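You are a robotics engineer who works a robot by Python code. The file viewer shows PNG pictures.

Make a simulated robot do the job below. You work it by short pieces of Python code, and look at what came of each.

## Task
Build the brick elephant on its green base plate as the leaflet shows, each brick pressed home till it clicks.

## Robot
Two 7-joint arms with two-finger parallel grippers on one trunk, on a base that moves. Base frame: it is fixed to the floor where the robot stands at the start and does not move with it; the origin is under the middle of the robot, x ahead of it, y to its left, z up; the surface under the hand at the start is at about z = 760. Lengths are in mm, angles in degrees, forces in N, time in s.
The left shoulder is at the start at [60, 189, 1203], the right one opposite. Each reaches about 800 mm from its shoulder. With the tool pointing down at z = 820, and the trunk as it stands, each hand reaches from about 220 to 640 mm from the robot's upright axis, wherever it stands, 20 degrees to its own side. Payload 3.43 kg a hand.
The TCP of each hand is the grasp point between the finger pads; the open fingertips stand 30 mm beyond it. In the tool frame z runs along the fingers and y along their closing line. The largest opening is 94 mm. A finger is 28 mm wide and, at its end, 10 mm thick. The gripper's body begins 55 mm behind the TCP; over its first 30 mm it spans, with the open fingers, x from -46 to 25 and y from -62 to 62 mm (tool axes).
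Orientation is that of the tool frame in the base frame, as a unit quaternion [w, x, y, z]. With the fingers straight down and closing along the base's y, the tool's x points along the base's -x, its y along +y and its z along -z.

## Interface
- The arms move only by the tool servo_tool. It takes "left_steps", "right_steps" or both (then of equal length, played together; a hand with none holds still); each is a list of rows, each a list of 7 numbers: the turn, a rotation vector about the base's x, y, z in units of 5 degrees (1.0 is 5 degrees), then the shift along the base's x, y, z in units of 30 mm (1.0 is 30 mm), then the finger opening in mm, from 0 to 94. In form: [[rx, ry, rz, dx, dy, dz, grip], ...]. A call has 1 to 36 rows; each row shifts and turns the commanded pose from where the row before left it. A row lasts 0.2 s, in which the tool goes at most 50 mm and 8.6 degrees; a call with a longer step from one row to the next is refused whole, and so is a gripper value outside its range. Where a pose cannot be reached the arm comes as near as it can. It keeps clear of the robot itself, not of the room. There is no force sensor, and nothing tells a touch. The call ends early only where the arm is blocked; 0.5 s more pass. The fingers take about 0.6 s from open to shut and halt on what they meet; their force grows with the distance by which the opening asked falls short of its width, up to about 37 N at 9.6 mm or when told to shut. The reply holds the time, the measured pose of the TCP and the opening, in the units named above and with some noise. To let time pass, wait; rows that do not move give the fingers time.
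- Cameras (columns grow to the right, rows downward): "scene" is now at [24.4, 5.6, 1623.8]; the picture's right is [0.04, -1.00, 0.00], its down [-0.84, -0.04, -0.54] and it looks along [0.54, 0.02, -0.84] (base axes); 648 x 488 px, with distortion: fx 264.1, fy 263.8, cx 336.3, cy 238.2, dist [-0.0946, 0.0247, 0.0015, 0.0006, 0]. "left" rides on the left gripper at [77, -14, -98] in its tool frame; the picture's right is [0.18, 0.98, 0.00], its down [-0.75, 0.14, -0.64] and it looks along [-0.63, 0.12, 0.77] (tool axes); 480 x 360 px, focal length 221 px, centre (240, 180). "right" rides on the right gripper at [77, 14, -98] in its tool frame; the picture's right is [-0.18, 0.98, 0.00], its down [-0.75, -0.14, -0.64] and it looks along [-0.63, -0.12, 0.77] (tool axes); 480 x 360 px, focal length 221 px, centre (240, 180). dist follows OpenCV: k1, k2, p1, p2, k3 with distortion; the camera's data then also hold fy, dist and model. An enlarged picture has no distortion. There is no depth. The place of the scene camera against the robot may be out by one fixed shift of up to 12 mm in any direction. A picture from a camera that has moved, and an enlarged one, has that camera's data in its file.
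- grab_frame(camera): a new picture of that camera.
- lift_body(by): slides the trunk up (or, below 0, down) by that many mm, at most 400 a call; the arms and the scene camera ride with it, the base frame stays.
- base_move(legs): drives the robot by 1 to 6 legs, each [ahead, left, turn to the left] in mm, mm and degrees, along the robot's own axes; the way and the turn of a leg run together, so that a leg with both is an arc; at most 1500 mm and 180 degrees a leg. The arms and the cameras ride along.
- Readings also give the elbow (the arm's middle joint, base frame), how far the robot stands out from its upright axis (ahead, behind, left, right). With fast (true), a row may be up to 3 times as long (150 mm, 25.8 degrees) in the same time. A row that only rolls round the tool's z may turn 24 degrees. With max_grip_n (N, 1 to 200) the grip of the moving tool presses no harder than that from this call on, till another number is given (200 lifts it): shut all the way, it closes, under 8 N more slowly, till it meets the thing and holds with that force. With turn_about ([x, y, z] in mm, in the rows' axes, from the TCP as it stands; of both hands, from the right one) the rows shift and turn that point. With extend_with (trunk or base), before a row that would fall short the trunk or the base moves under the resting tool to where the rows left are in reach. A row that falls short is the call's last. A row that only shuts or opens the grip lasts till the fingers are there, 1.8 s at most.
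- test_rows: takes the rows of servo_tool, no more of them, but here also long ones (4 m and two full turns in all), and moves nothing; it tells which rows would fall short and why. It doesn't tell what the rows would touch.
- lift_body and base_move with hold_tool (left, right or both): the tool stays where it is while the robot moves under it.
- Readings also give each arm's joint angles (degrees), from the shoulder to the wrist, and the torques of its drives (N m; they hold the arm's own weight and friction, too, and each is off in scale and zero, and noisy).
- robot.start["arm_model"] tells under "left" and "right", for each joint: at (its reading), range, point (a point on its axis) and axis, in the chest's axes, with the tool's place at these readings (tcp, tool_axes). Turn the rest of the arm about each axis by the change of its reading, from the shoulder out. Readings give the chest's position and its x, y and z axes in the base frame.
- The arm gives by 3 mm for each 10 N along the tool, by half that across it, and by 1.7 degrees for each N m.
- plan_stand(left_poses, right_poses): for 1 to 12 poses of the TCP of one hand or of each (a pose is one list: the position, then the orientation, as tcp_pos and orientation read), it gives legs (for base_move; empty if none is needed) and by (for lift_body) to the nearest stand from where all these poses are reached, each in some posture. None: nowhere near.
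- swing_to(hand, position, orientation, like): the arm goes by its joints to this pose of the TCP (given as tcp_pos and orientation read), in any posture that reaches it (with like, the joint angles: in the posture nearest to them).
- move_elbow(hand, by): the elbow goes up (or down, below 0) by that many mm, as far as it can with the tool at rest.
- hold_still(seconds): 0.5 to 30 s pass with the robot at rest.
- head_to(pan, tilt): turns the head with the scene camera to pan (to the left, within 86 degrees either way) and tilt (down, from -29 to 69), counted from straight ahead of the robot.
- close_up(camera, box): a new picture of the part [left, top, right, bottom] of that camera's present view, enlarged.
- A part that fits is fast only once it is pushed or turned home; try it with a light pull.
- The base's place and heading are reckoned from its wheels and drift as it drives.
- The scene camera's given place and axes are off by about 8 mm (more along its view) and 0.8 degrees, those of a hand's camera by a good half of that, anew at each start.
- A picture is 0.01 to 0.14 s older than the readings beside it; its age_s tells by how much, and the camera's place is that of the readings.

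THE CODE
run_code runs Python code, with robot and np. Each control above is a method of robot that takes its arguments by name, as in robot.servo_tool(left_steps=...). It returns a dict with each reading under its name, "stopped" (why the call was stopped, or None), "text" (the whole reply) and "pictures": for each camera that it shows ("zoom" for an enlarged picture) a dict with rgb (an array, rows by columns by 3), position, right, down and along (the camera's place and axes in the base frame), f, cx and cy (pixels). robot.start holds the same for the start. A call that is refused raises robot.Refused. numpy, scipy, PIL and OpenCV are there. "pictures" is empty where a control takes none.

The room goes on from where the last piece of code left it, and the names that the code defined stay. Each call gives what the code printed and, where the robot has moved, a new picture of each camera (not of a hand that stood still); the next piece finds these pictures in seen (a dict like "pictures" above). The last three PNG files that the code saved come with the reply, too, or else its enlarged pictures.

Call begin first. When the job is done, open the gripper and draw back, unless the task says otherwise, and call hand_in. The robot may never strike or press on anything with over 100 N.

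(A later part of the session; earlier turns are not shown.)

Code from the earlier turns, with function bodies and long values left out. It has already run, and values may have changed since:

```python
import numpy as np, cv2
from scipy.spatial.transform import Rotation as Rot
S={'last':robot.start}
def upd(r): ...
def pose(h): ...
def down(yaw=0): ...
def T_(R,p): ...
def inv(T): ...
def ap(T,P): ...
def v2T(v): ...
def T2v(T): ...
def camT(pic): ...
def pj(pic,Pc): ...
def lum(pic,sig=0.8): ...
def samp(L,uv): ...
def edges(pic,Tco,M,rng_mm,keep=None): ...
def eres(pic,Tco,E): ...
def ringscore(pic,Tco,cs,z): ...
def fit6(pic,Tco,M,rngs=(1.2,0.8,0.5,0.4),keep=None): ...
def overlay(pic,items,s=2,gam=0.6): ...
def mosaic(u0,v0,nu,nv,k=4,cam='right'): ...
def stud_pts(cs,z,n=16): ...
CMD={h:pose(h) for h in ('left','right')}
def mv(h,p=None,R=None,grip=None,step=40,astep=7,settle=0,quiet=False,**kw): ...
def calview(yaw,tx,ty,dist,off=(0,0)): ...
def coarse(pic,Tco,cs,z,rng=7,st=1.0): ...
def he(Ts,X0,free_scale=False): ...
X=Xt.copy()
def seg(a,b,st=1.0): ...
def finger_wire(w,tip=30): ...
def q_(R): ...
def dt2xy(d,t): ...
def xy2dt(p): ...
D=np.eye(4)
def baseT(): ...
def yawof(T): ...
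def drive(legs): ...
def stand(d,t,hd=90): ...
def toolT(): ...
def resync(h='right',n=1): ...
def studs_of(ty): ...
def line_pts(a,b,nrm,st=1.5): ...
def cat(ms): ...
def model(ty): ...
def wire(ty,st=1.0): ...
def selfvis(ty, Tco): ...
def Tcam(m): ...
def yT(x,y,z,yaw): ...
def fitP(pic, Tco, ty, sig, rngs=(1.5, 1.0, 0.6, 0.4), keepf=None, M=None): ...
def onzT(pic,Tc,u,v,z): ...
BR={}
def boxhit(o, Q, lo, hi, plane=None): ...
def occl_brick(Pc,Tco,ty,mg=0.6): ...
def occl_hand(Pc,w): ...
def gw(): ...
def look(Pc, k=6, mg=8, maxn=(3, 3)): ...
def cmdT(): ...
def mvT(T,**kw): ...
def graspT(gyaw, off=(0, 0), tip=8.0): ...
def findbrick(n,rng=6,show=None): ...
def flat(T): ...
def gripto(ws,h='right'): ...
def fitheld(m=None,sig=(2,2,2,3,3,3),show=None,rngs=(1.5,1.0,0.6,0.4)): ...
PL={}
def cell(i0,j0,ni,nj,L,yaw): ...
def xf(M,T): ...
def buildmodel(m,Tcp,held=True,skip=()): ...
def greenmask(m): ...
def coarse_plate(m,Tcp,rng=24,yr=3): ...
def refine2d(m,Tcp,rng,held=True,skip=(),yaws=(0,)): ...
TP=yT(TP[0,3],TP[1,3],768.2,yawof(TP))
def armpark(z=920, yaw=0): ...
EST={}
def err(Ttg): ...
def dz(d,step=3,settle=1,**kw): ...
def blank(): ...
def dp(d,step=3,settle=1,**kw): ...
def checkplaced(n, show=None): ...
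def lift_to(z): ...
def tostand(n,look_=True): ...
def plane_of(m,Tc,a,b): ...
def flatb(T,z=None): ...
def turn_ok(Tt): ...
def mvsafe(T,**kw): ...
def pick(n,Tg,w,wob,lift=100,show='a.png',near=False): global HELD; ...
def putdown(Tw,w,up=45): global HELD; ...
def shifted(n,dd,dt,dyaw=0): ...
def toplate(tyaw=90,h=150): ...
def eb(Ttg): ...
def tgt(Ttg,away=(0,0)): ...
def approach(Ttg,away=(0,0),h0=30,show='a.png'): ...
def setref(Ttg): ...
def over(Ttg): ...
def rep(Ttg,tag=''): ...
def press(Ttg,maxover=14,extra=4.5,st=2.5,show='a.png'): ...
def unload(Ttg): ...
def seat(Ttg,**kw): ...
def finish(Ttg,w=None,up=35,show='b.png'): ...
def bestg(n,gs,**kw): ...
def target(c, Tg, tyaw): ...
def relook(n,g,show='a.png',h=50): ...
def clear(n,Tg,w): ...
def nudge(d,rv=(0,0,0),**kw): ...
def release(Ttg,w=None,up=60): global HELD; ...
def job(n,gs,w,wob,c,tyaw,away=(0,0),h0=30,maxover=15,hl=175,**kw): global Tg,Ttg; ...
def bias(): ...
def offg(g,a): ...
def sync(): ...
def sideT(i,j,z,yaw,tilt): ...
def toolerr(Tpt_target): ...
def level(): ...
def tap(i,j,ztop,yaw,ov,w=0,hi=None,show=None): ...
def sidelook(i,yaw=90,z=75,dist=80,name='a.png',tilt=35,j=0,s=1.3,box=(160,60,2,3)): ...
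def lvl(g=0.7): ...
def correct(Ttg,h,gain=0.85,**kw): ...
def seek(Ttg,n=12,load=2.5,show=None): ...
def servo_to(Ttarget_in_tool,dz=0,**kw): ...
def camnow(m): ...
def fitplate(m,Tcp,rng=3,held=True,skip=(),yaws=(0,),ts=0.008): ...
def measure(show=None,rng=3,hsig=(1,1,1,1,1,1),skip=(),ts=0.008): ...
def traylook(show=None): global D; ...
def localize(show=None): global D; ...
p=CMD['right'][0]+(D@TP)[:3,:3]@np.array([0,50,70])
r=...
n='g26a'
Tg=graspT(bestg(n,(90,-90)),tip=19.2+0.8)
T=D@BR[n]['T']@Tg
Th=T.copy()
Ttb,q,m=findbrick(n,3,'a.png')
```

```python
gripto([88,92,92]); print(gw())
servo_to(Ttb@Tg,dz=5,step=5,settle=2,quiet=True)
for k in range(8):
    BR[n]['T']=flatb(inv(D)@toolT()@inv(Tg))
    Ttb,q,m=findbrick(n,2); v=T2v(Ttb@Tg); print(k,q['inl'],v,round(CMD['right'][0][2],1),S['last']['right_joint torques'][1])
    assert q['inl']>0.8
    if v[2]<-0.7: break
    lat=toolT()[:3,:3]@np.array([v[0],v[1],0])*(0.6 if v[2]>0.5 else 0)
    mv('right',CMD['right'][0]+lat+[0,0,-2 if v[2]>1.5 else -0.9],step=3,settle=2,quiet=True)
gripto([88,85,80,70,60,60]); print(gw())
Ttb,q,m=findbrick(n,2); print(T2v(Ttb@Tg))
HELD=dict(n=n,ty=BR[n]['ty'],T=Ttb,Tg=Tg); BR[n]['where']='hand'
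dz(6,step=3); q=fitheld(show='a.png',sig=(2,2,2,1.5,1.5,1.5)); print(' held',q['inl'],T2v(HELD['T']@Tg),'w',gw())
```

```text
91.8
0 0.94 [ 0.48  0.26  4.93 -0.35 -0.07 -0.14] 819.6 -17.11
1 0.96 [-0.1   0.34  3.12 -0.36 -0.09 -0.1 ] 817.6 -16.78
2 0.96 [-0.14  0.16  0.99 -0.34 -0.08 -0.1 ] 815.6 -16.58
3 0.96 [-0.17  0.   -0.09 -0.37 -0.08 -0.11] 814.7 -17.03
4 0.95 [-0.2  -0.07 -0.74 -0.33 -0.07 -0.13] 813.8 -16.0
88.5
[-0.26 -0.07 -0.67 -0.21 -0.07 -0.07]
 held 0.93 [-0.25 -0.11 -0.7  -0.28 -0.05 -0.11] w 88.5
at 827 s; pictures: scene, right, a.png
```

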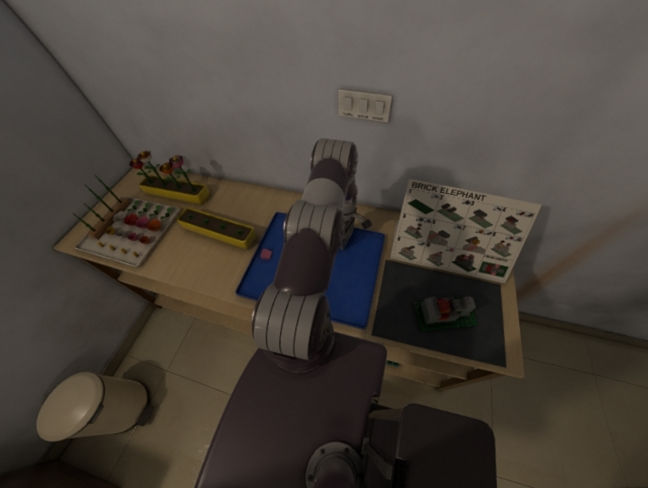

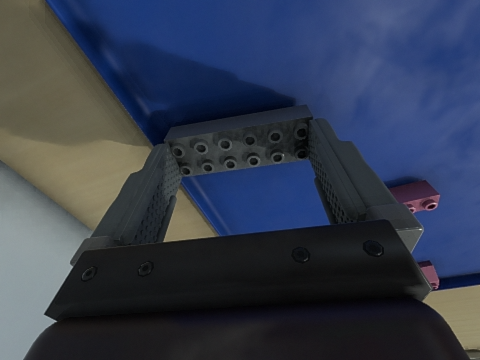

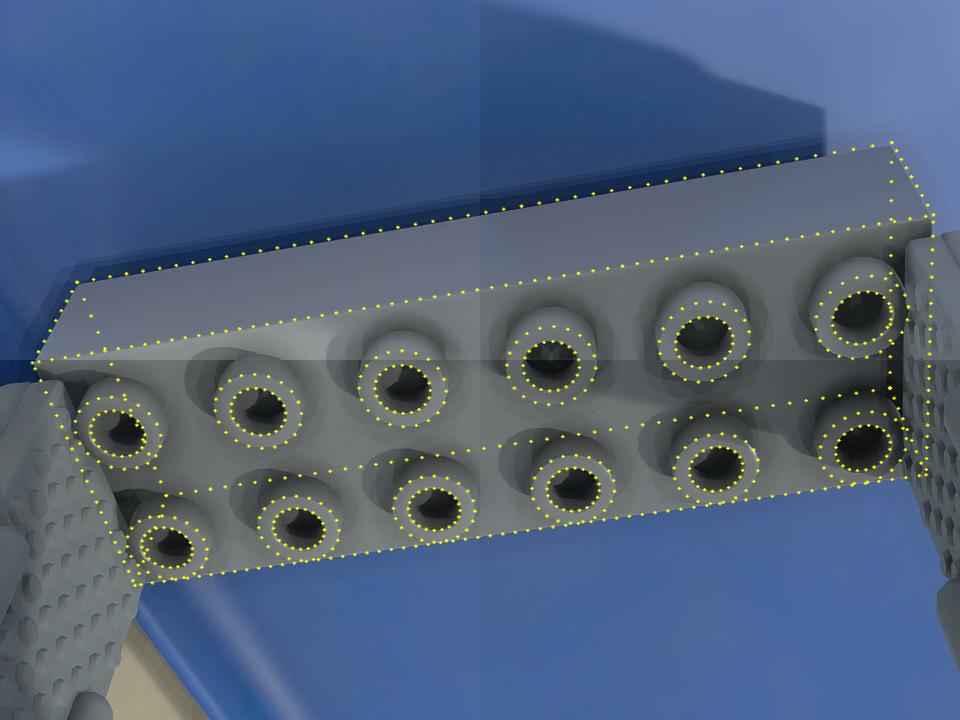

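```python
dz(20,step=8); mv('right',CMD['right'][0]+[0,0,100],step=25)
toplate(h=215)
Ttg=target((6,0,2,6,4),Tg,0); print(yawof(Ttg),turn_ok(D@TP@Ttg@Tg))
approach(Ttg,away=(-1.6,0),h0=32)
```

```text
plate shift [-12.21  -1.52   1.08  -0.    -0.     1.15] [0.89, 0.53, 0.4] 1865
-89.99999999999999 111.5592675973163
hover e [-0.36 -1.85 31.18  0.3  -0.08  0.25] pl 0.95 h 0.86 over  tq -12.42
hover2 e [-1.84  0.76 27.58  0.16 -0.08  0.28] pl 0.94 h 0.87 over  tq -12.84
low e [-0.88  0.16  8.43  0.21 -0.26 -0.18] pl 0.93 h 0.9 over  tq -13.8
above e [-0.58  0.06  5.29  0.16 -0.26 -0.17] pl 0.92 h 0.91 over  tq -13.9
  in hand [-0.28 -0.12 -0.7  -0.29 -0.08 -0.13]
at 845 s; pictures: scene, right, left, a.png
```

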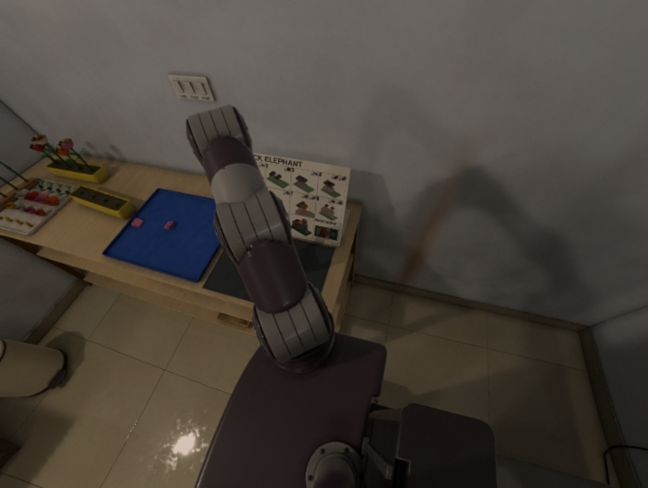

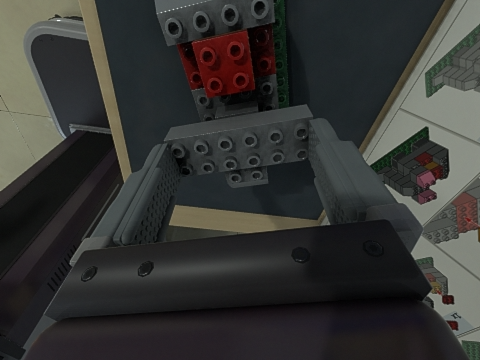

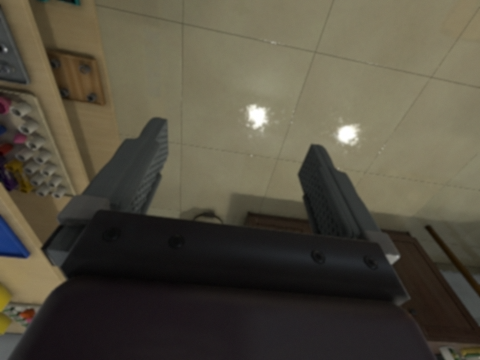

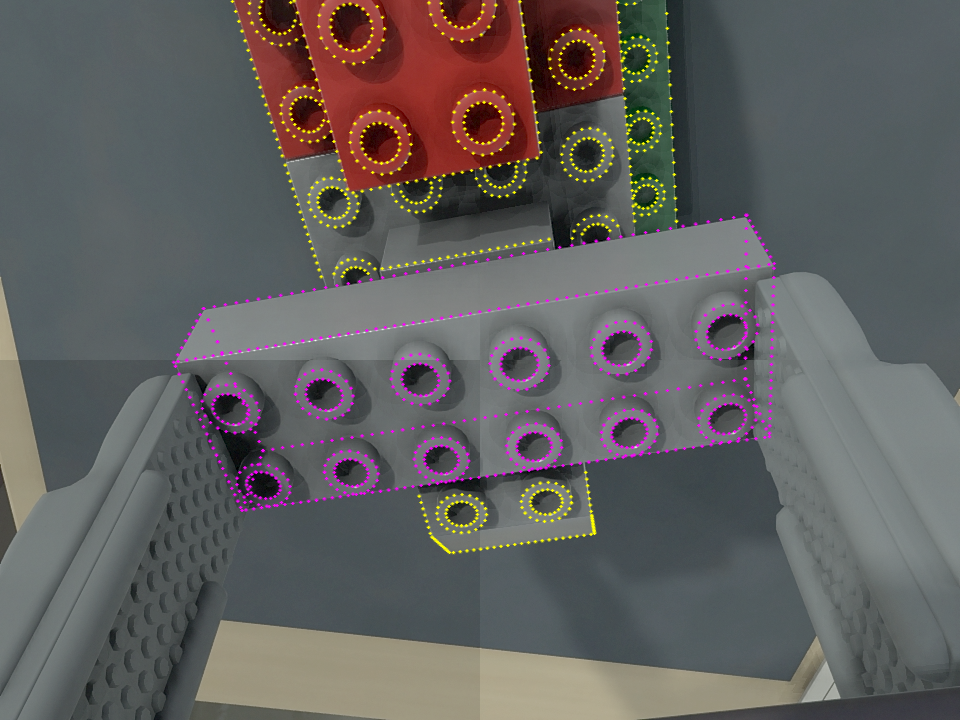

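```python
ok=seat(Ttg,maxover=10,show=None)
if ok: finish(Ttg,w=94,up=40,show='c.png')
else: measure('a.png')
```

```text
touch e [ 0.15 -0.06  2.85  0.23 -0.19 -0.1 ] pl 0.93 h 0.91 over 1.2 tq -11.99
press0 e [ 0.14 -0.06  2.57  0.34 -0.13 -0.11] pl 0.92 h 0.91 over 3.4 tq -10.31
press1 e [ 0.11 -0.04  0.47  0.26 -0.05 -0.13] pl 0.95 h 0.92 over 3.8 tq -11.05
press2 e [ 0.09 -0.05 -0.23  0.3  -0.11 -0.12] pl 0.94 h 0.92 over 5.6 tq -9.39
firm e [ 0.05 -0.03 -0.3   0.3   0.24 -0.09] pl 0.95 h 0.92 over 10.0 tq -6.42
home
check g26a [-0.01 -0.02 -0.19  0.07  0.27 -0.16] 0.98 627 plate 0.95 1215 [-0.89  0.63  0.73  0.    0.    0.3 ]
at 853 s; pictures: scene, right, c.png
```

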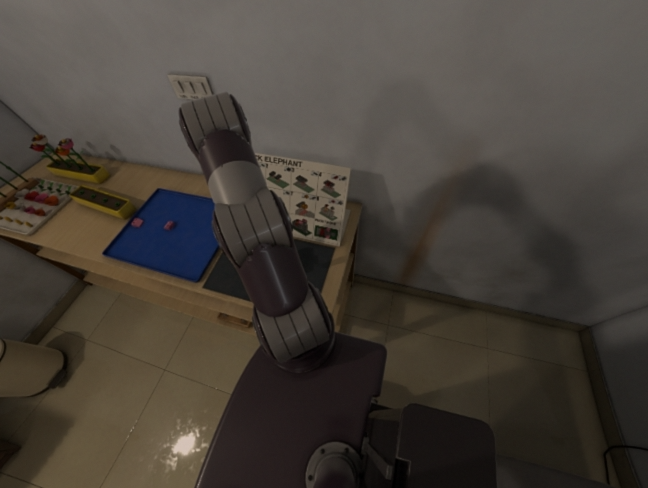

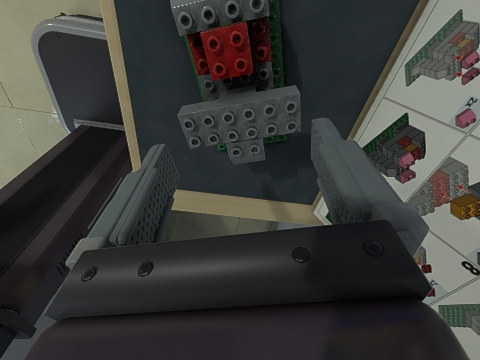

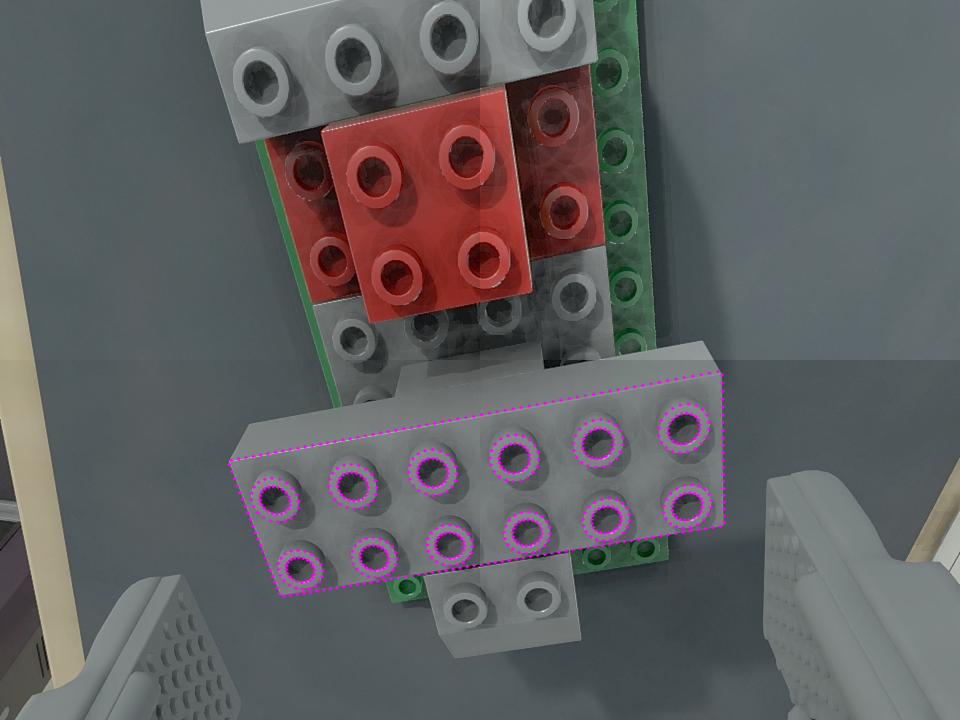

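```python
n='p2'; tostand(n)
relook(n,0,show=None,h=45); relook(n,0,show=None,h=45)
Tg=graspT(0,off=(-2,0)); pick(n,Tg,44,32,show='b.png')
ZSAFE=990
toplate(h=225)
Ttg=target((6,4,2,2,5),Tg,90); print(yawof(Ttg),Ttg[:3,3])
approach(Ttg,h0=22)
```

```text
tray drift [ 0.48 -2.    0.    0.  ] next [  0.13   5.   -12.     0.  ] 37
p2 0.99 [227.77 469.14] 78.58639587201039 was [226.83 470.27]
p2 0.99 [229.12 470.69] 78.61171712404047 was [227.77 469.14]
p2 clear [(119.2, 'p1'), (141.4, 'rim')]
 hover 0.98 [ 0.88  2.62 46.81  0.47 -0.34  0.21]
 near 0.89 [-0.85 -0.23 18.92 -0.05 -0.25 -0.35]
 down 0.89 [ 0.62 -0.18 -0.58  0.05 -0.4   0.21]
 held 0.82 [-0.47 -0.15  0.36  0.02 -0.67 -0.06] w 30.3
plate shift [-10.82  -1.18   0.54   0.    -0.01   1.08] [0.88, 0.49, 0.47] 2108
89.99999999999999 [16. 32. 96.]
hover e [ 1.33  0.17 22.42  0.89  0.09 -0.16] pl 0.95 h 0.78 over  tq -13.08
low e [-0.73  0.03  7.95  0.77  0.27 -0.02] pl 0.96 h 0.83 over  tq -14.07
above e [-0.46 -0.12  5.96  0.78  0.37  0.07] pl 0.97 h 0.86 over  tq -14.01
  in hand [ 0.   -0.18 -0.27 -0.17 -0.72 -0.07]
at 885 s; pictures: scene, right, left, b.png, a.png
```

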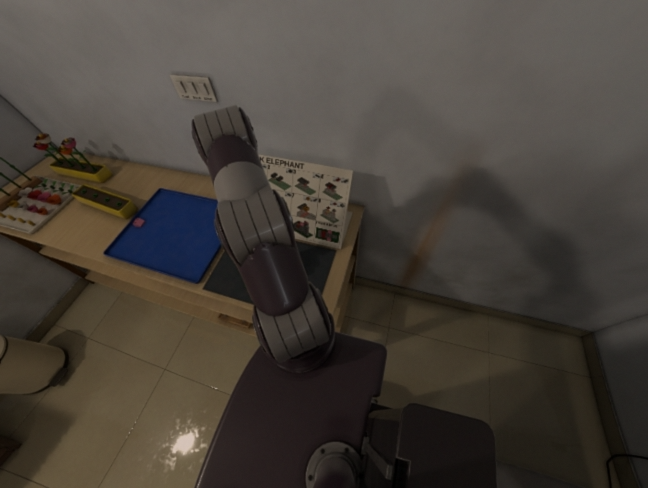

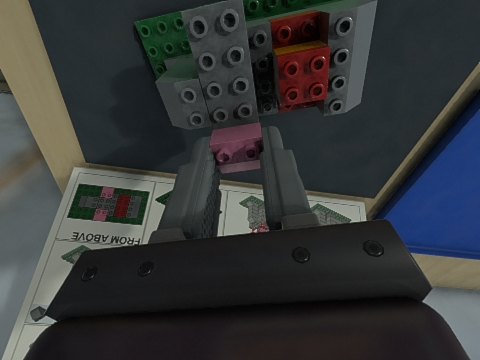

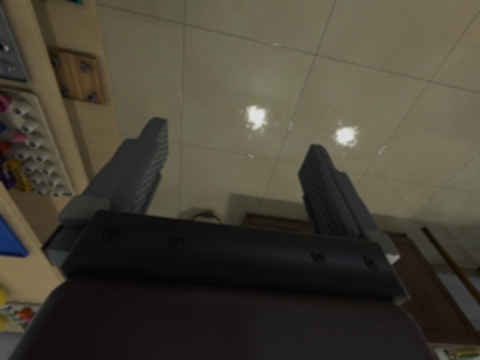

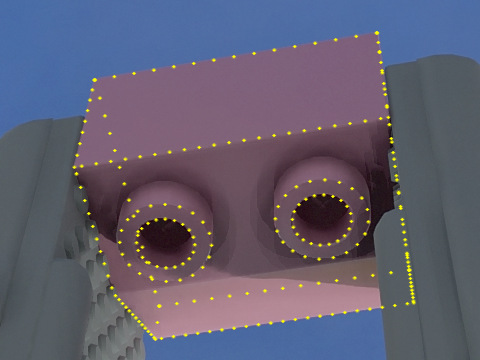

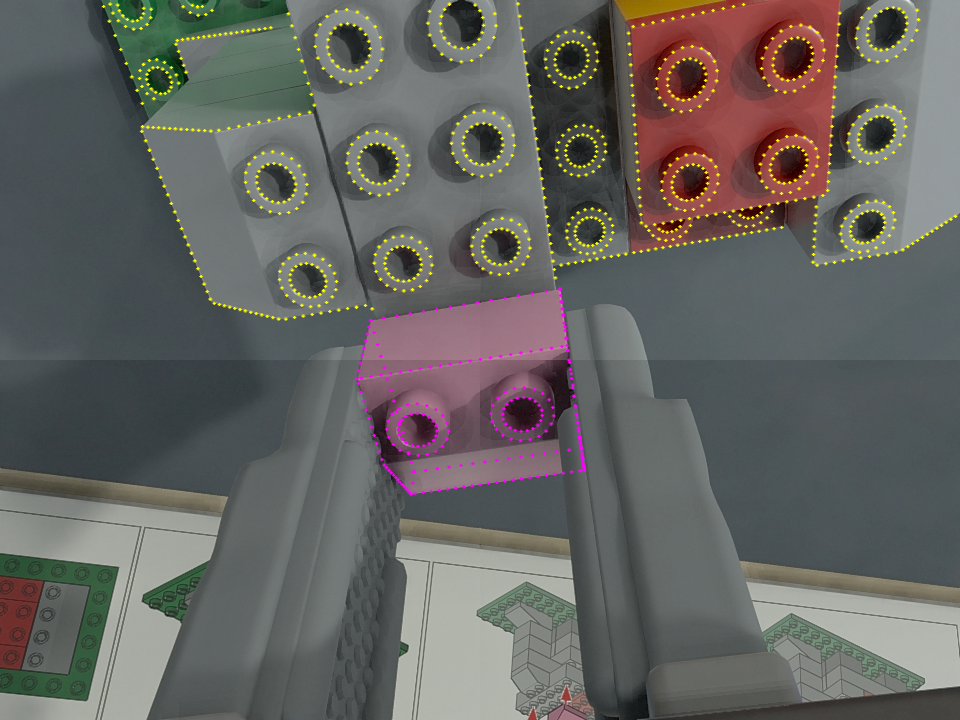

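```python
def partpose(n,skip=None):
    m=EST['m']; Tcp,q=fitplate(m,EST['Tcp'],0,skip=skip or (n,))
    ty,Tn=PL[n]
    def kf(T,Pp):
        Pc=ap(T,Pp); hid=occl_hand(Pc,m['w'])
        if HELD: hid|=occl_brick(Pc,inv(X)@HELD['T'],HELD['ty'],1.0)
        for k,(t2,T2) in PL.items():
            if k!=n: hid|=occl_brick(Pc,Tcp@T2,t2,0.3)
        uv=pj(m,Pc); H,W=m['rgb'].shape[:2]
        return ~hid&(uv[:,0]>4)&(uv[:,0]<W-4)&(uv[:,1]>4)&(uv[:,1]<H-4)
    Tco,qb=fitP(m,Tcp@Tn,ty,[1,1,2,2,2,2],(2,1.5,1,.6,.4),keepf=kf); Tpb=inv(Tcp)@Tco
    print('   ',n,np.r_[Tpb[:3,3]-Tn[:3,3],Rot.from_matrix(Tpb[:3,:3]@Tn[:3,:3].T).as_rotvec(degrees=True)],qb['inl'],qb['n'])
def seek(Ttg,n=12,load=2.5,show=None,maxload=3.5):
    e=eb(Ttg); nudge([-e[0]*.7,-e[1]*.7,4.2-e[2]-load],[0,0,-0.6*e[5]]); measure(); rep(Ttg,'touch')
    for k in range(n):
        e=eb(Ttg); r_=np.hypot(e[0],e[1])
        if (e[2]<3.3 or (e[2]<3.6 and r_<0.2)) and np.abs(e[3:5]).max()<1.5: return True
        if r_>0.2: d=-e[:2]/r_*min(0.8,r_+0.2)
        else: d=0.6*np.array([np.cos(k*2.4),np.sin(k*2.4)])
        nudge([d[0],d[1],-0.3 if over(Ttg)<maxload else 0],[0,0,-0.7*e[5] if abs(e[5])>0.2 else 0]); measure(show); rep(Ttg,'seek%d'%k)
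    return eb(Ttg)[2]<3.3
partpose('g26a')
nudge([0,0,0],[-0.55,-0.2,0]); measure(); rep(Ttg); setref(Ttg)
ok=seek(Ttg,load=2.0,maxload=2.0); print(ok); partpose('g26a'); measure('a.png')
```

```text
g26a [ 0.01  0.07 -0.19  0.06  0.1  -0.14] 0.97 268
 e [-0.81 -0.09  5.13  0.18 -0.1   0.13] pl 0.96 h 0.83 over  tq -13.79
touch e [-0.37 -0.32  3.15  0.36 -0.05  0.01] pl 0.94 h 0.84 over 1.0 tq -12.16
True
    g26a [-0.23 -0.28  0.25 -0.85  0.63 -0.13] 0.97 272
at 886 s; pictures: scene, a.png
```

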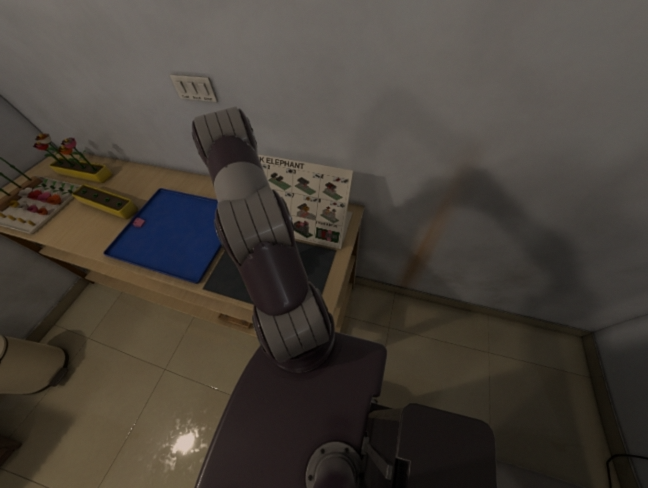

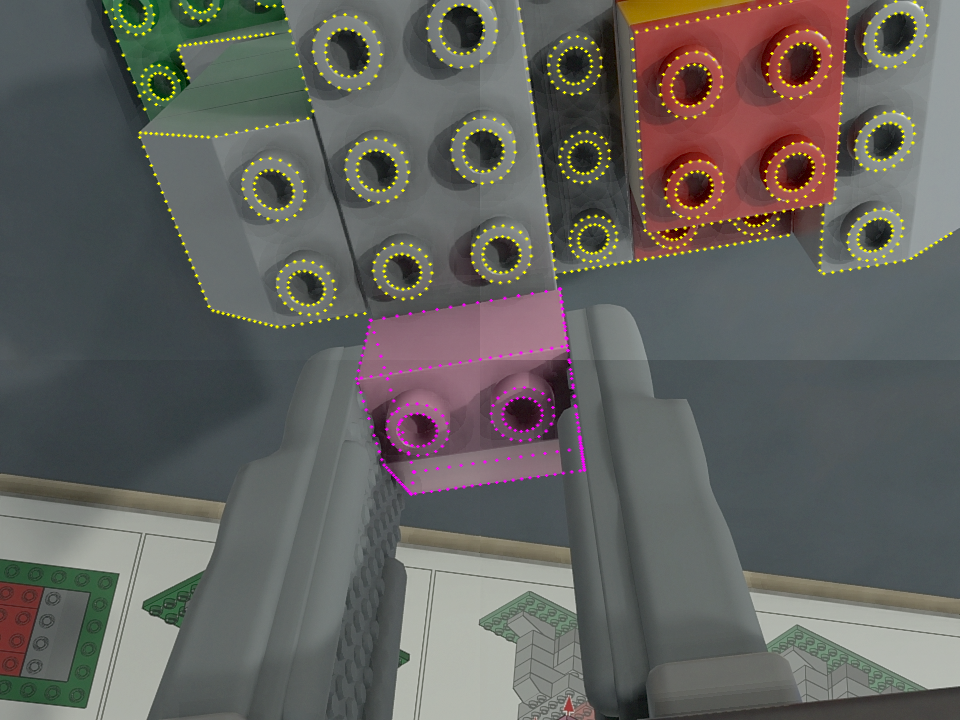

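```python
nudge([0.2,0.1,0.7]); measure(); rep(Ttg); partpose('g26a')
```

```text
e [-0.07 -0.5   3.17  0.26 -0.05  0.03] pl 0.95 h 0.83 over 0.3 tq -13.21
    g26a [-0.19 -0.26  0.18 -0.86  0.63 -0.13] 0.97 272
at 887 s; pictures: scene, 2205_zoom.png, 2206_zoom.png, 2207_zoom.png
```

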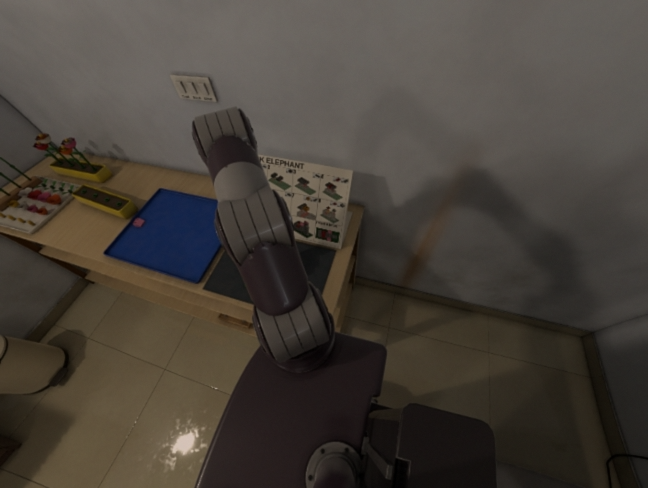

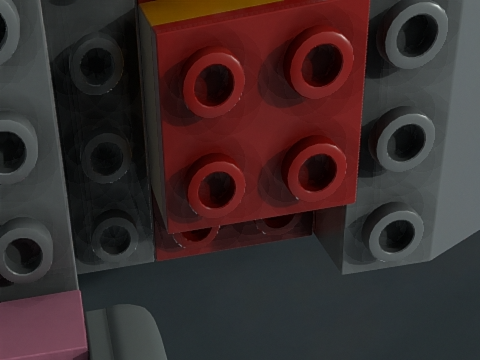

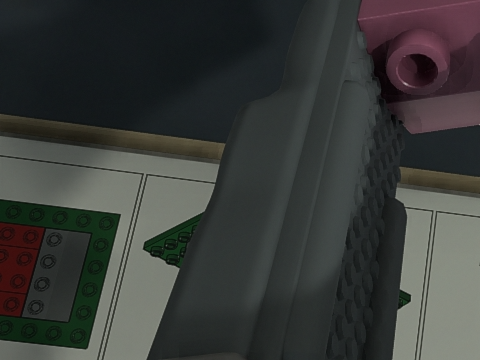

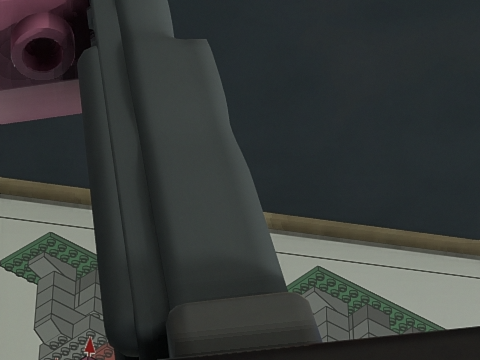

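```python
for k in range(4):
    nudge([0.1 if k==0 else 0,0.45,-0.25]); measure('a.png'); rep(Ttg,str(k)); partpose('g26a')
    e=eb(Ttg)
    if e[2]<2.65 or e[1]>0.9: break
```

```text
0 e [ 0.37  0.59  2.91  0.15 -0.12 -0.  ] pl 0.96 h 0.84 over 0.3 tq -13.37
    g26a [-0.15 -0.1   0.04 -0.7   0.46 -0.1 ] 0.98 265
1 e [ 0.34  0.76  2.32  0.12 -0.07 -0.08] pl 0.95 h 0.84 over -0.1 tq -12.94
    g26a [-0.18 -0.13  0.09 -0.71  0.53 -0.1 ] 0.97 265
at 888 s; pictures: scene, a.png
```

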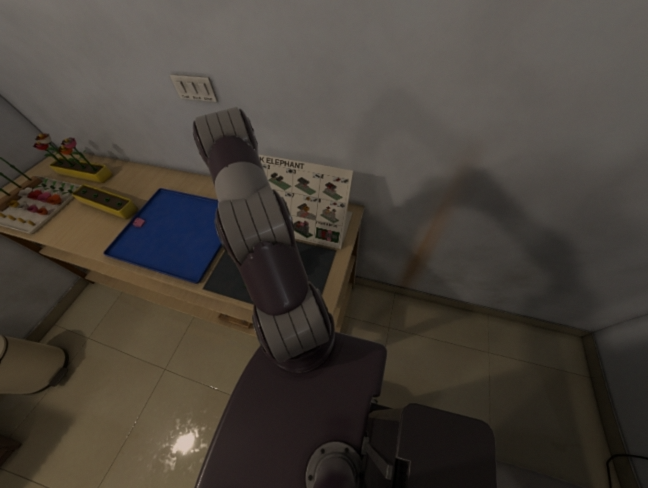

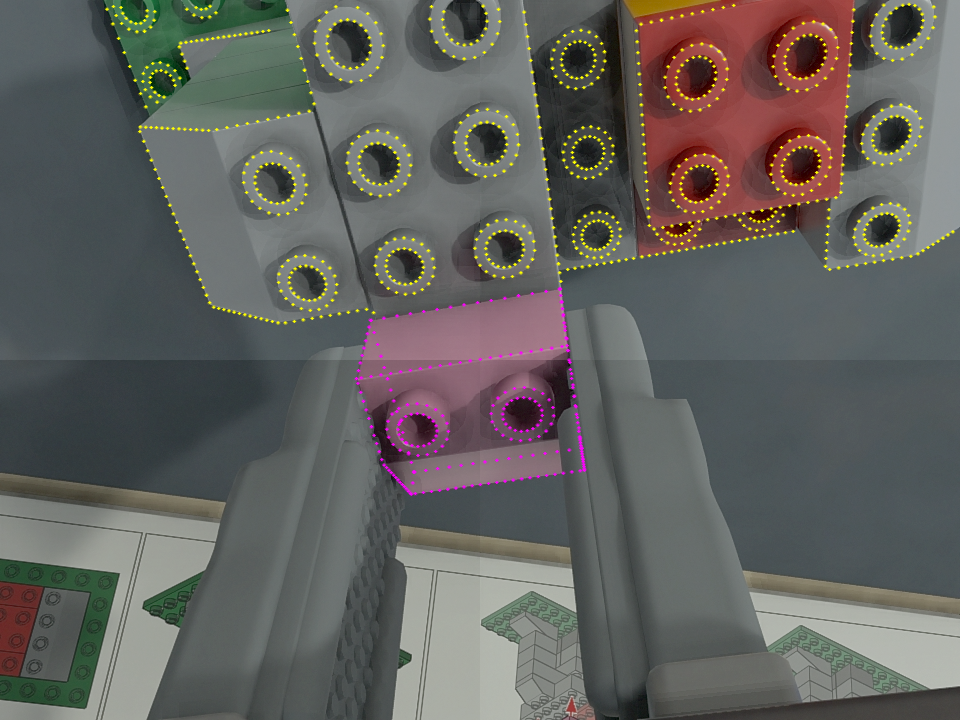

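```python
nudge([0,-0.1,-0.9]); measure(); rep(Ttg); partpose('g26a')
nudge([0,0,0.6])
TFAR=Ttg.copy()
Tl=Ttg.copy(); Tl[2,3]+=2.6
release(Tl,up=35); S.pop('ref',None)
measure('a.png'); partpose('p2',skip=('p2','g26a')); partpose('g26a',skip=('p2','g26a'))
```

```text
e [ 0.34  0.77  2.31  0.12 -0.07 -0.07] pl 0.95 h 0.84 over 0.8 tq -13.2
    g26a [-0.17 -0.12  0.09 -0.71  0.53 -0.1 ] 0.97 265
    p2 [ 0.16  0.25  0.55 -0.15  0.05 -0.16] 0.97 168
    g26a [-0.36 -0.38  0.53 -1.08  1.02 -0.19] 0.98 220
at 892 s; pictures: scene, right, a.png
```

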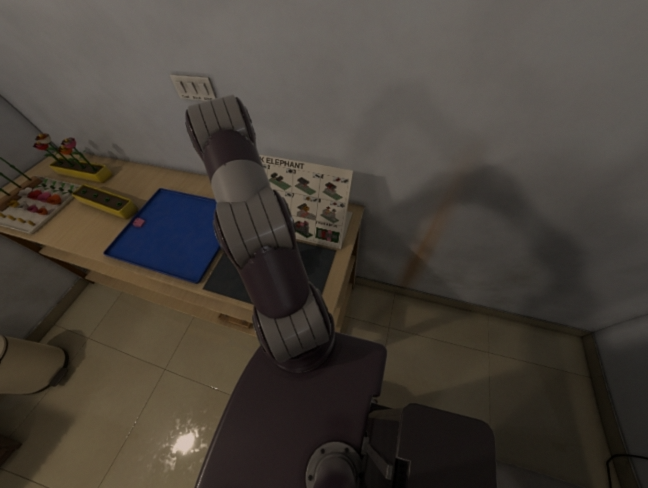

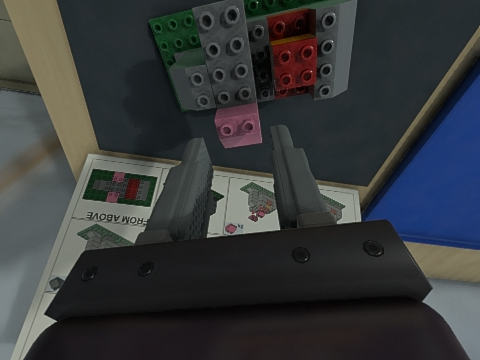

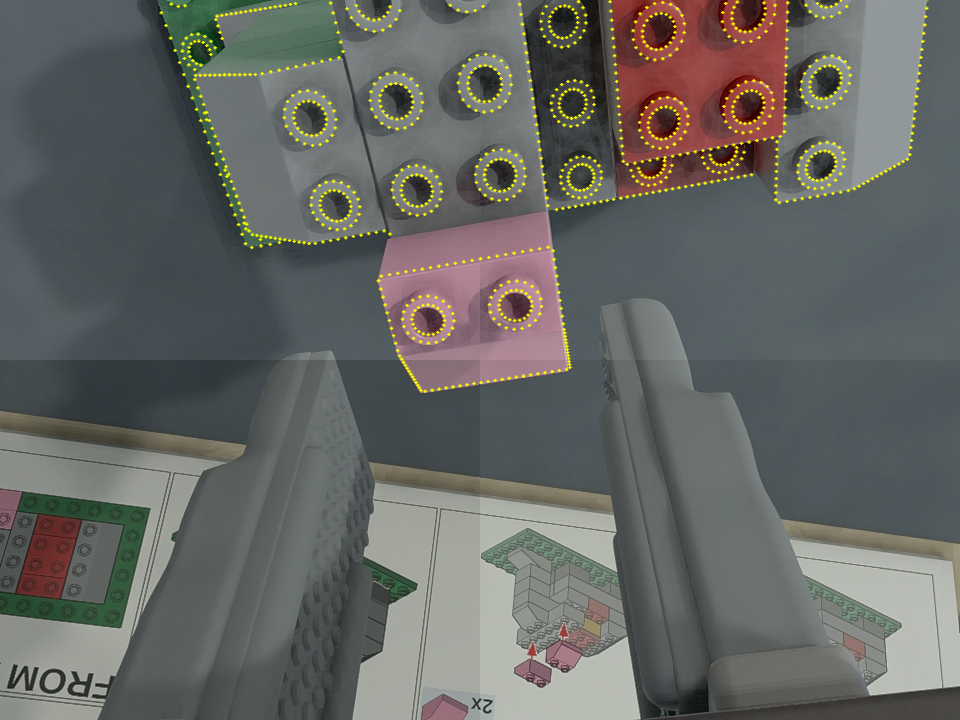

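```python
PL['p2'][1][2,3]+=0.4
dz(15,step=15)
tap(15.5,-3,96+4.4+0.3,90,9)
gripto([60,60,60]); 
mvT(sideT(16,15,175,90,0),settle=2,quiet=True)
measure('a.png'); partpose('p2',skip=('p2','g26a')); partpose('g26a',skip=('p2','g26a'))
```

```text
tap hover [-0.13 -0.85 13.83 -0.17  0.12 -0.16] 0.9
tap near [-0.22  0.56  1.89  0.21 -0.03 -0.15]
tap pressed [ 0.58 -0.02 -0.69  0.33  0.06 -0.14] -6.38
    p2 [ 0.17  0.35  0.02  0.46 -0.1  -0.1 ] 0.93 168
    g26a [-0.1  -0.14  0.03 -0.26  0.31 -0.16] 0.99 309
at 902 s; pictures: scene, right, a.png
```

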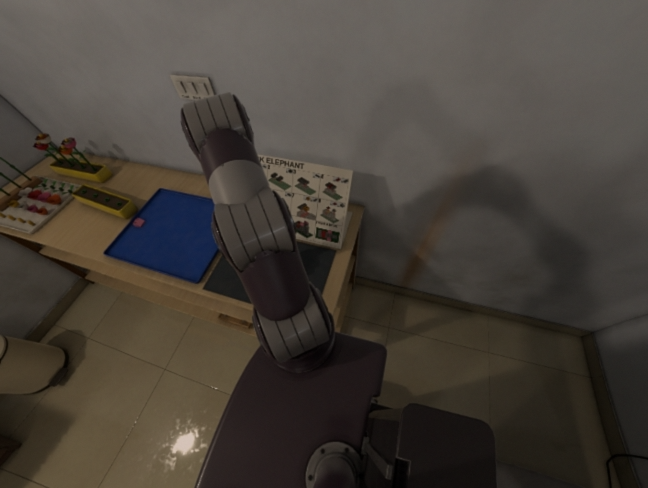

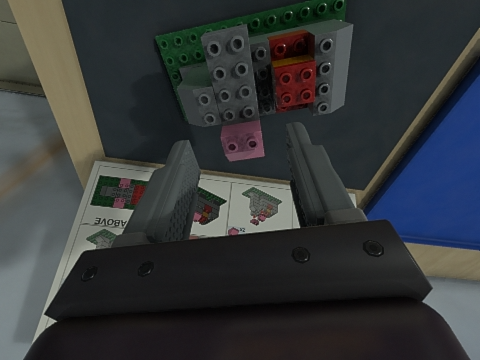

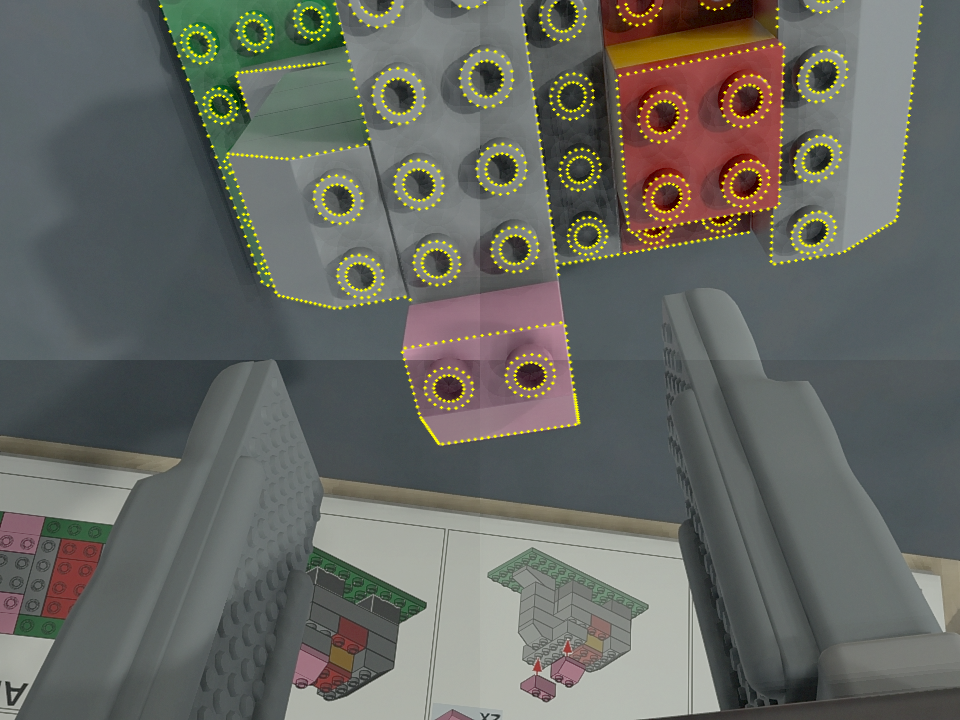

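```python
n='p1'; tostand(n)
relook(n,180,show=None,h=45); relook(n,180,show='c.png',h=45)
Tg=graspT(180,off=(-2,0)); pick(n,Tg,44,32,show=None)
toplate(h=230)
Ttg=target((6,0,2,2,5),Tg,90); print(yawof(Ttg),Ttg[:3,3])
approach(Ttg,h0=32)
```

```text
tray drift [ 0.49 10.    2.    0.  ] next [ 0.32 -6.    4.    0.  ] 20
p1 0.98 [204.9  619.52] -95.95149026010611 was [205.52 619.58]
p1 0.98 [206.36 619.53] -95.7953327929224 was [204.9  619.52]
p1 clear [(18.4, 'rim')]
 hover 0.99 [ 0.39  0.53 45.24  0.19 -0.1  -0.15]
 near 0.96 [-1.15  0.5  18.4   0.19  0.02 -0.16]
 down 0.95 [0.33 0.51 0.81 0.22 0.05 0.33]
 held 0.83 [-0.17 -0.05  0.35  0.24  0.34  0.01] w 30.4
plate shift [-9.24 -4.31  0.33  0.01 -0.01  1.34] [0.87, 0.49, 0.46] 2066
-89.99999999999999 [ 16. -32.  96.]
hover e [ 0.38 -1.58 31.91 -0.62  0.2   0.2 ] pl 0.9 h 0.87 over  tq -11.1
low e [-0.78 -0.79  7.73 -0.45  0.33 -0.12] pl 0.9 h 0.92 over  tq -12.14
above e [-0.36  0.73  6.25 -0.43 -0.16 -0.06] pl 0.9 h 0.91 over  tq -11.99
  in hand [ 0.13 -0.11 -0.09 -0.24  0.31 -0.17]
at 935 s; pictures: scene, right, left, c.png, a.png
```

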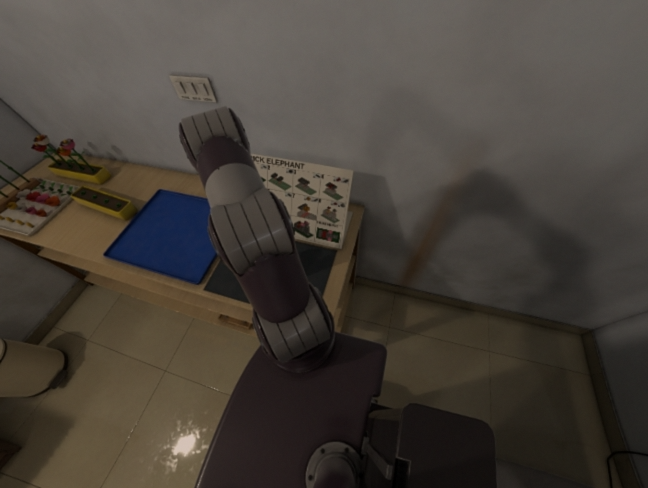

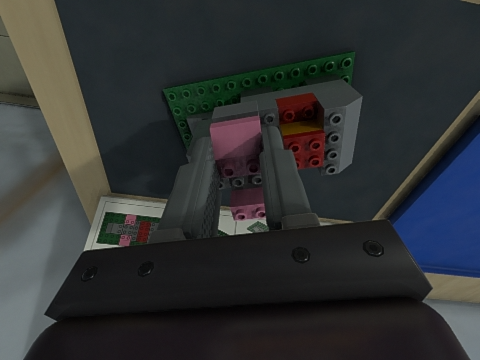

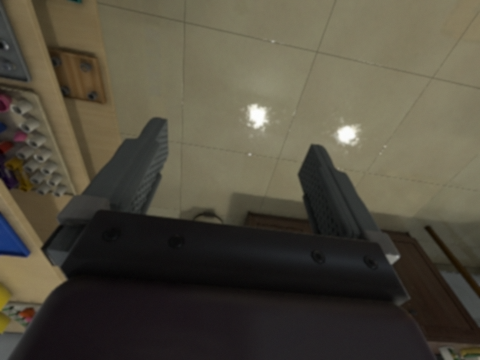

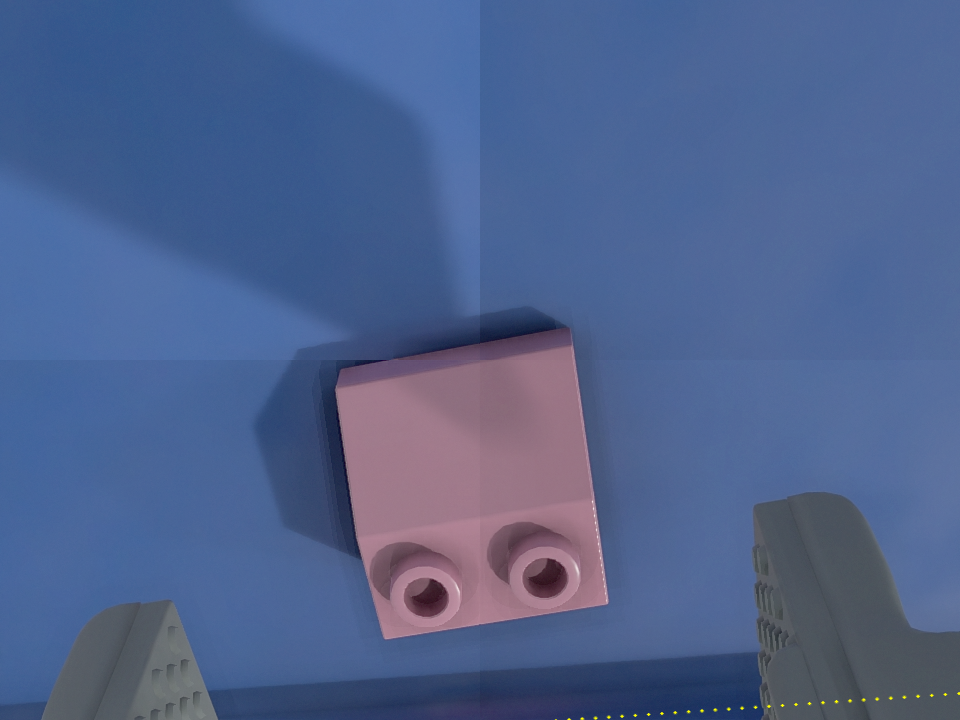

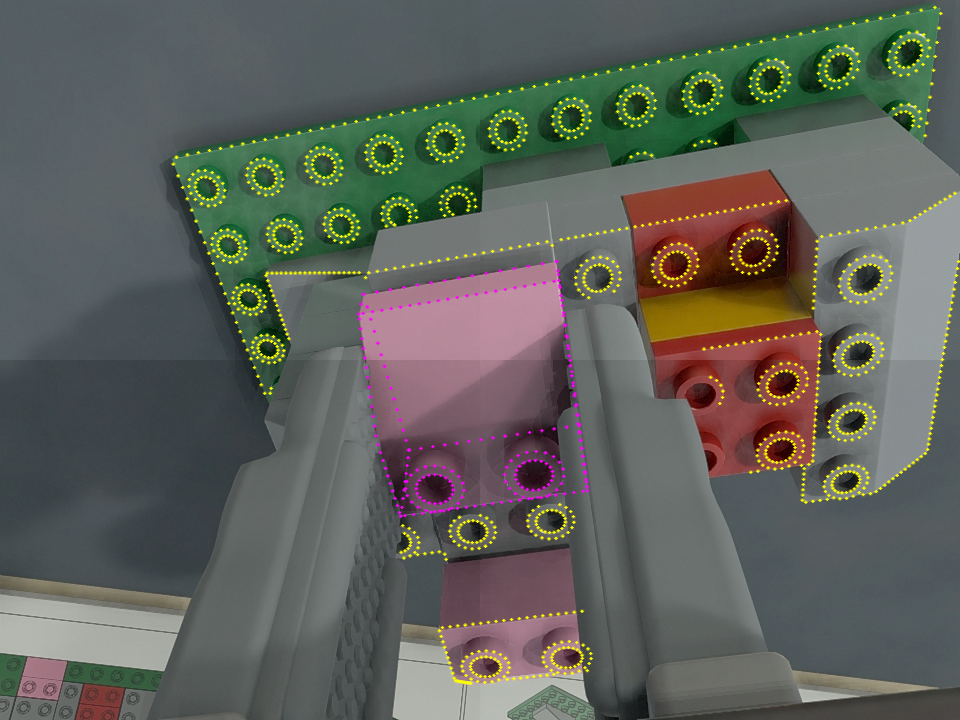

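```python
setref(Ttg); aim=np.array([0.15,0.25])
for k in range(12):
    e=eb(Ttg); d=aim-e[:2]; r_=np.linalg.norm(d); ov=over(Ttg)
    if e[2]<3.05 and ov>0.3: break
    lat=d*0.6 if r_>0.25 else d*0
    if e[2]>4.6: z=-min(1.0,e[2]-4.3)
    elif r_>0.45 and e[2]>3.4: z=0 if ov>0 else -0.3
    else: z=-0.6 if ov<0.6 else 0
    if z==0 and r_<=0.25: lat=0.4*np.array([np.cos(k*2.4),np.sin(k*2.4)])
    nudge([lat[0],lat[1],z]); measure('a.png'); rep(Ttg,str(k))
partpose('g26a',skip=('p2','g26a'))
```

```text
0 e [ 0.11  0.32  5.31 -0.32 -0.08 -0.05] pl 0.91 h 0.9 over 0.1 tq -12.21
1 e [ 0.67  0.13  4.23 -0.39  0.02  0.09] pl 0.92 h 0.92 over -0.0 tq -12.11
2 e [ 0.68  0.11  4.29 -0.39  0.07  0.12] pl 0.92 h 0.92 over 0.3 tq -11.58
3 e [-0.1   1.21  4.39 -0.43  0.04  0.05] pl 0.91 h 0.92 over 0.4 tq -11.9
4 e [ 0.18 -0.02  3.51 -0.29  0.09  0.04] pl 0.91 h 0.91 over -0.4 tq -12.19
5 e [ 0.19 -0.02  3.51 -0.27  0.1   0.07] pl 0.91 h 0.9 over 0.2 tq -11.29
6 e [-0.13  0.31  2.92 -0.3  -0.01  0.06] pl 0.91 h 0.92 over 0.2 tq -12.04
7 e [ 0.04  0.38  2.88 -0.32  0.17  0.14] pl 0.92 h 0.93 over 0.7 tq -10.85
    g26a [ 0.07 -0.14 -0.08 -0.82  0.39  0.05] 0.93 103
at 939 s; pictures: scene, right, a.png
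```

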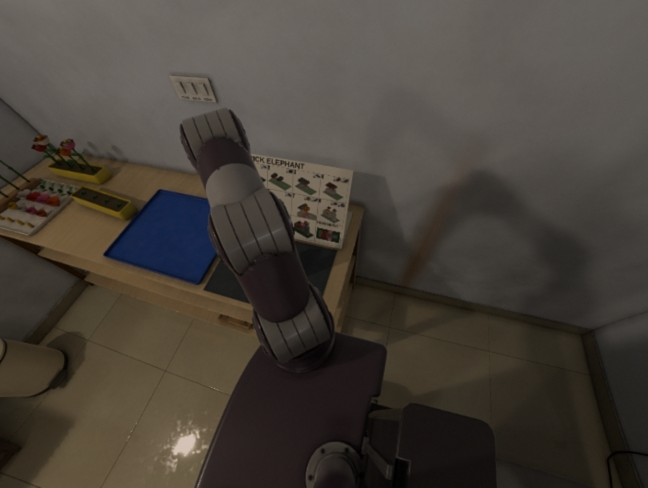

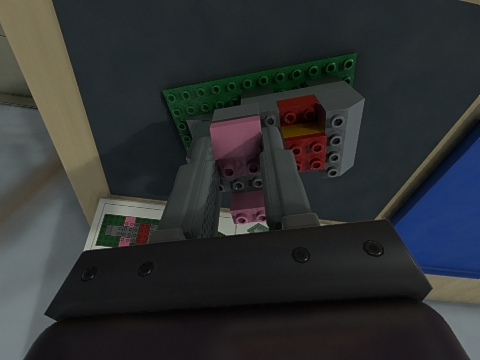

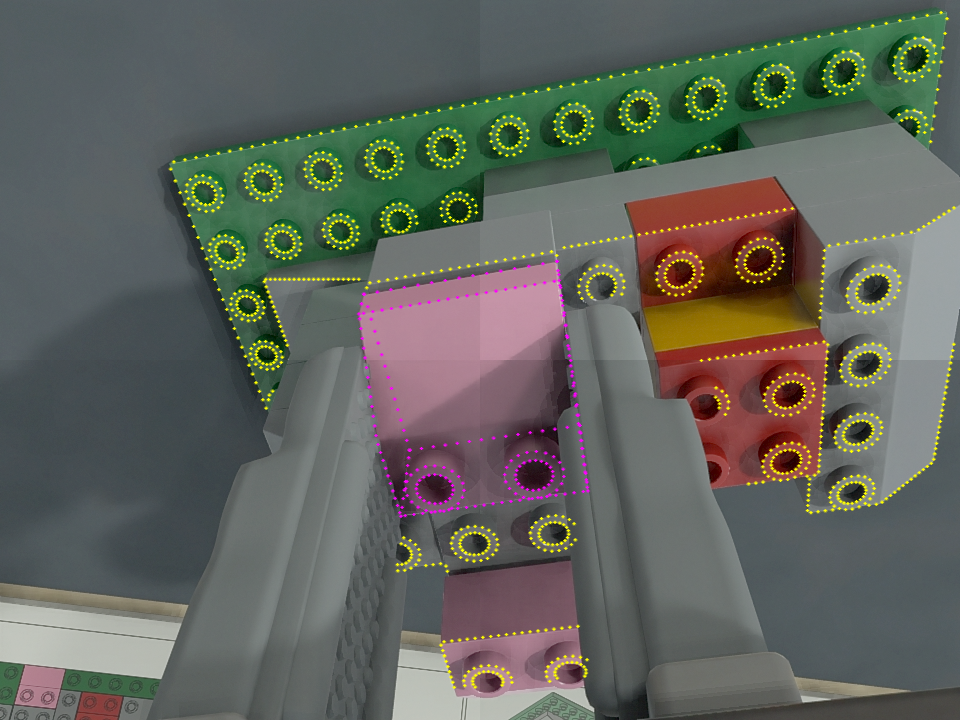

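```python
nudge([0,0,0.5])
TNEAR=Ttg.copy(); Tl=Ttg.copy(); Tl[2,3]+=3.0
release(Tl,up=45); S.pop('ref',None)
mvsafe(sideT(16,0,185,180,0),grip=47,quiet=True)
Tt=T_(down(180),[16,0,115.2+4.3+29.8])    # tool pose with both ears home
mvT(flat(D@TP@yT(0,0,16,0)@Tt),settle=3,quiet=True)
measure(rng=4); e=toolerr(Tt); print(e,EST['q']['inl'],gw())
SK=('p1','p2','g26a')
for k_ in SK: partpose(k_,skip=SK)
Rw=(D@TP)[:3,:3]
mv('right',CMD['right'][0]+Rw@(np.array([0,0,6])-e[:3]),Rot.from_rotvec([0,0,-e[5]],degrees=True)*lvl(0.7)*CMD['right'][1],step=6,settle=2,quiet=True)
measure('a.png'); e=toolerr(Tt); print(e,EST['q']['inl'])
```

```text
[ 0.36 -1.1  14.94 -0.26  0.01 -0.08] 0.83 47.2
    p1 [-0.75 -0.05 -0.59 -0.81  0.16 -0.29] 0.83 126
    p2 [-0.66  0.43 -0.64  0.47  0.13  0.  ] 0.93 120
    g26a [-0.87  0.28 -1.56  0.31  0.27 -0.2 ] 0.96 224
[-0.2  -0.06  5.78 -0.28  0.03 -0.09] 0.83
at 948 s; pictures: scene, right, a.png
```

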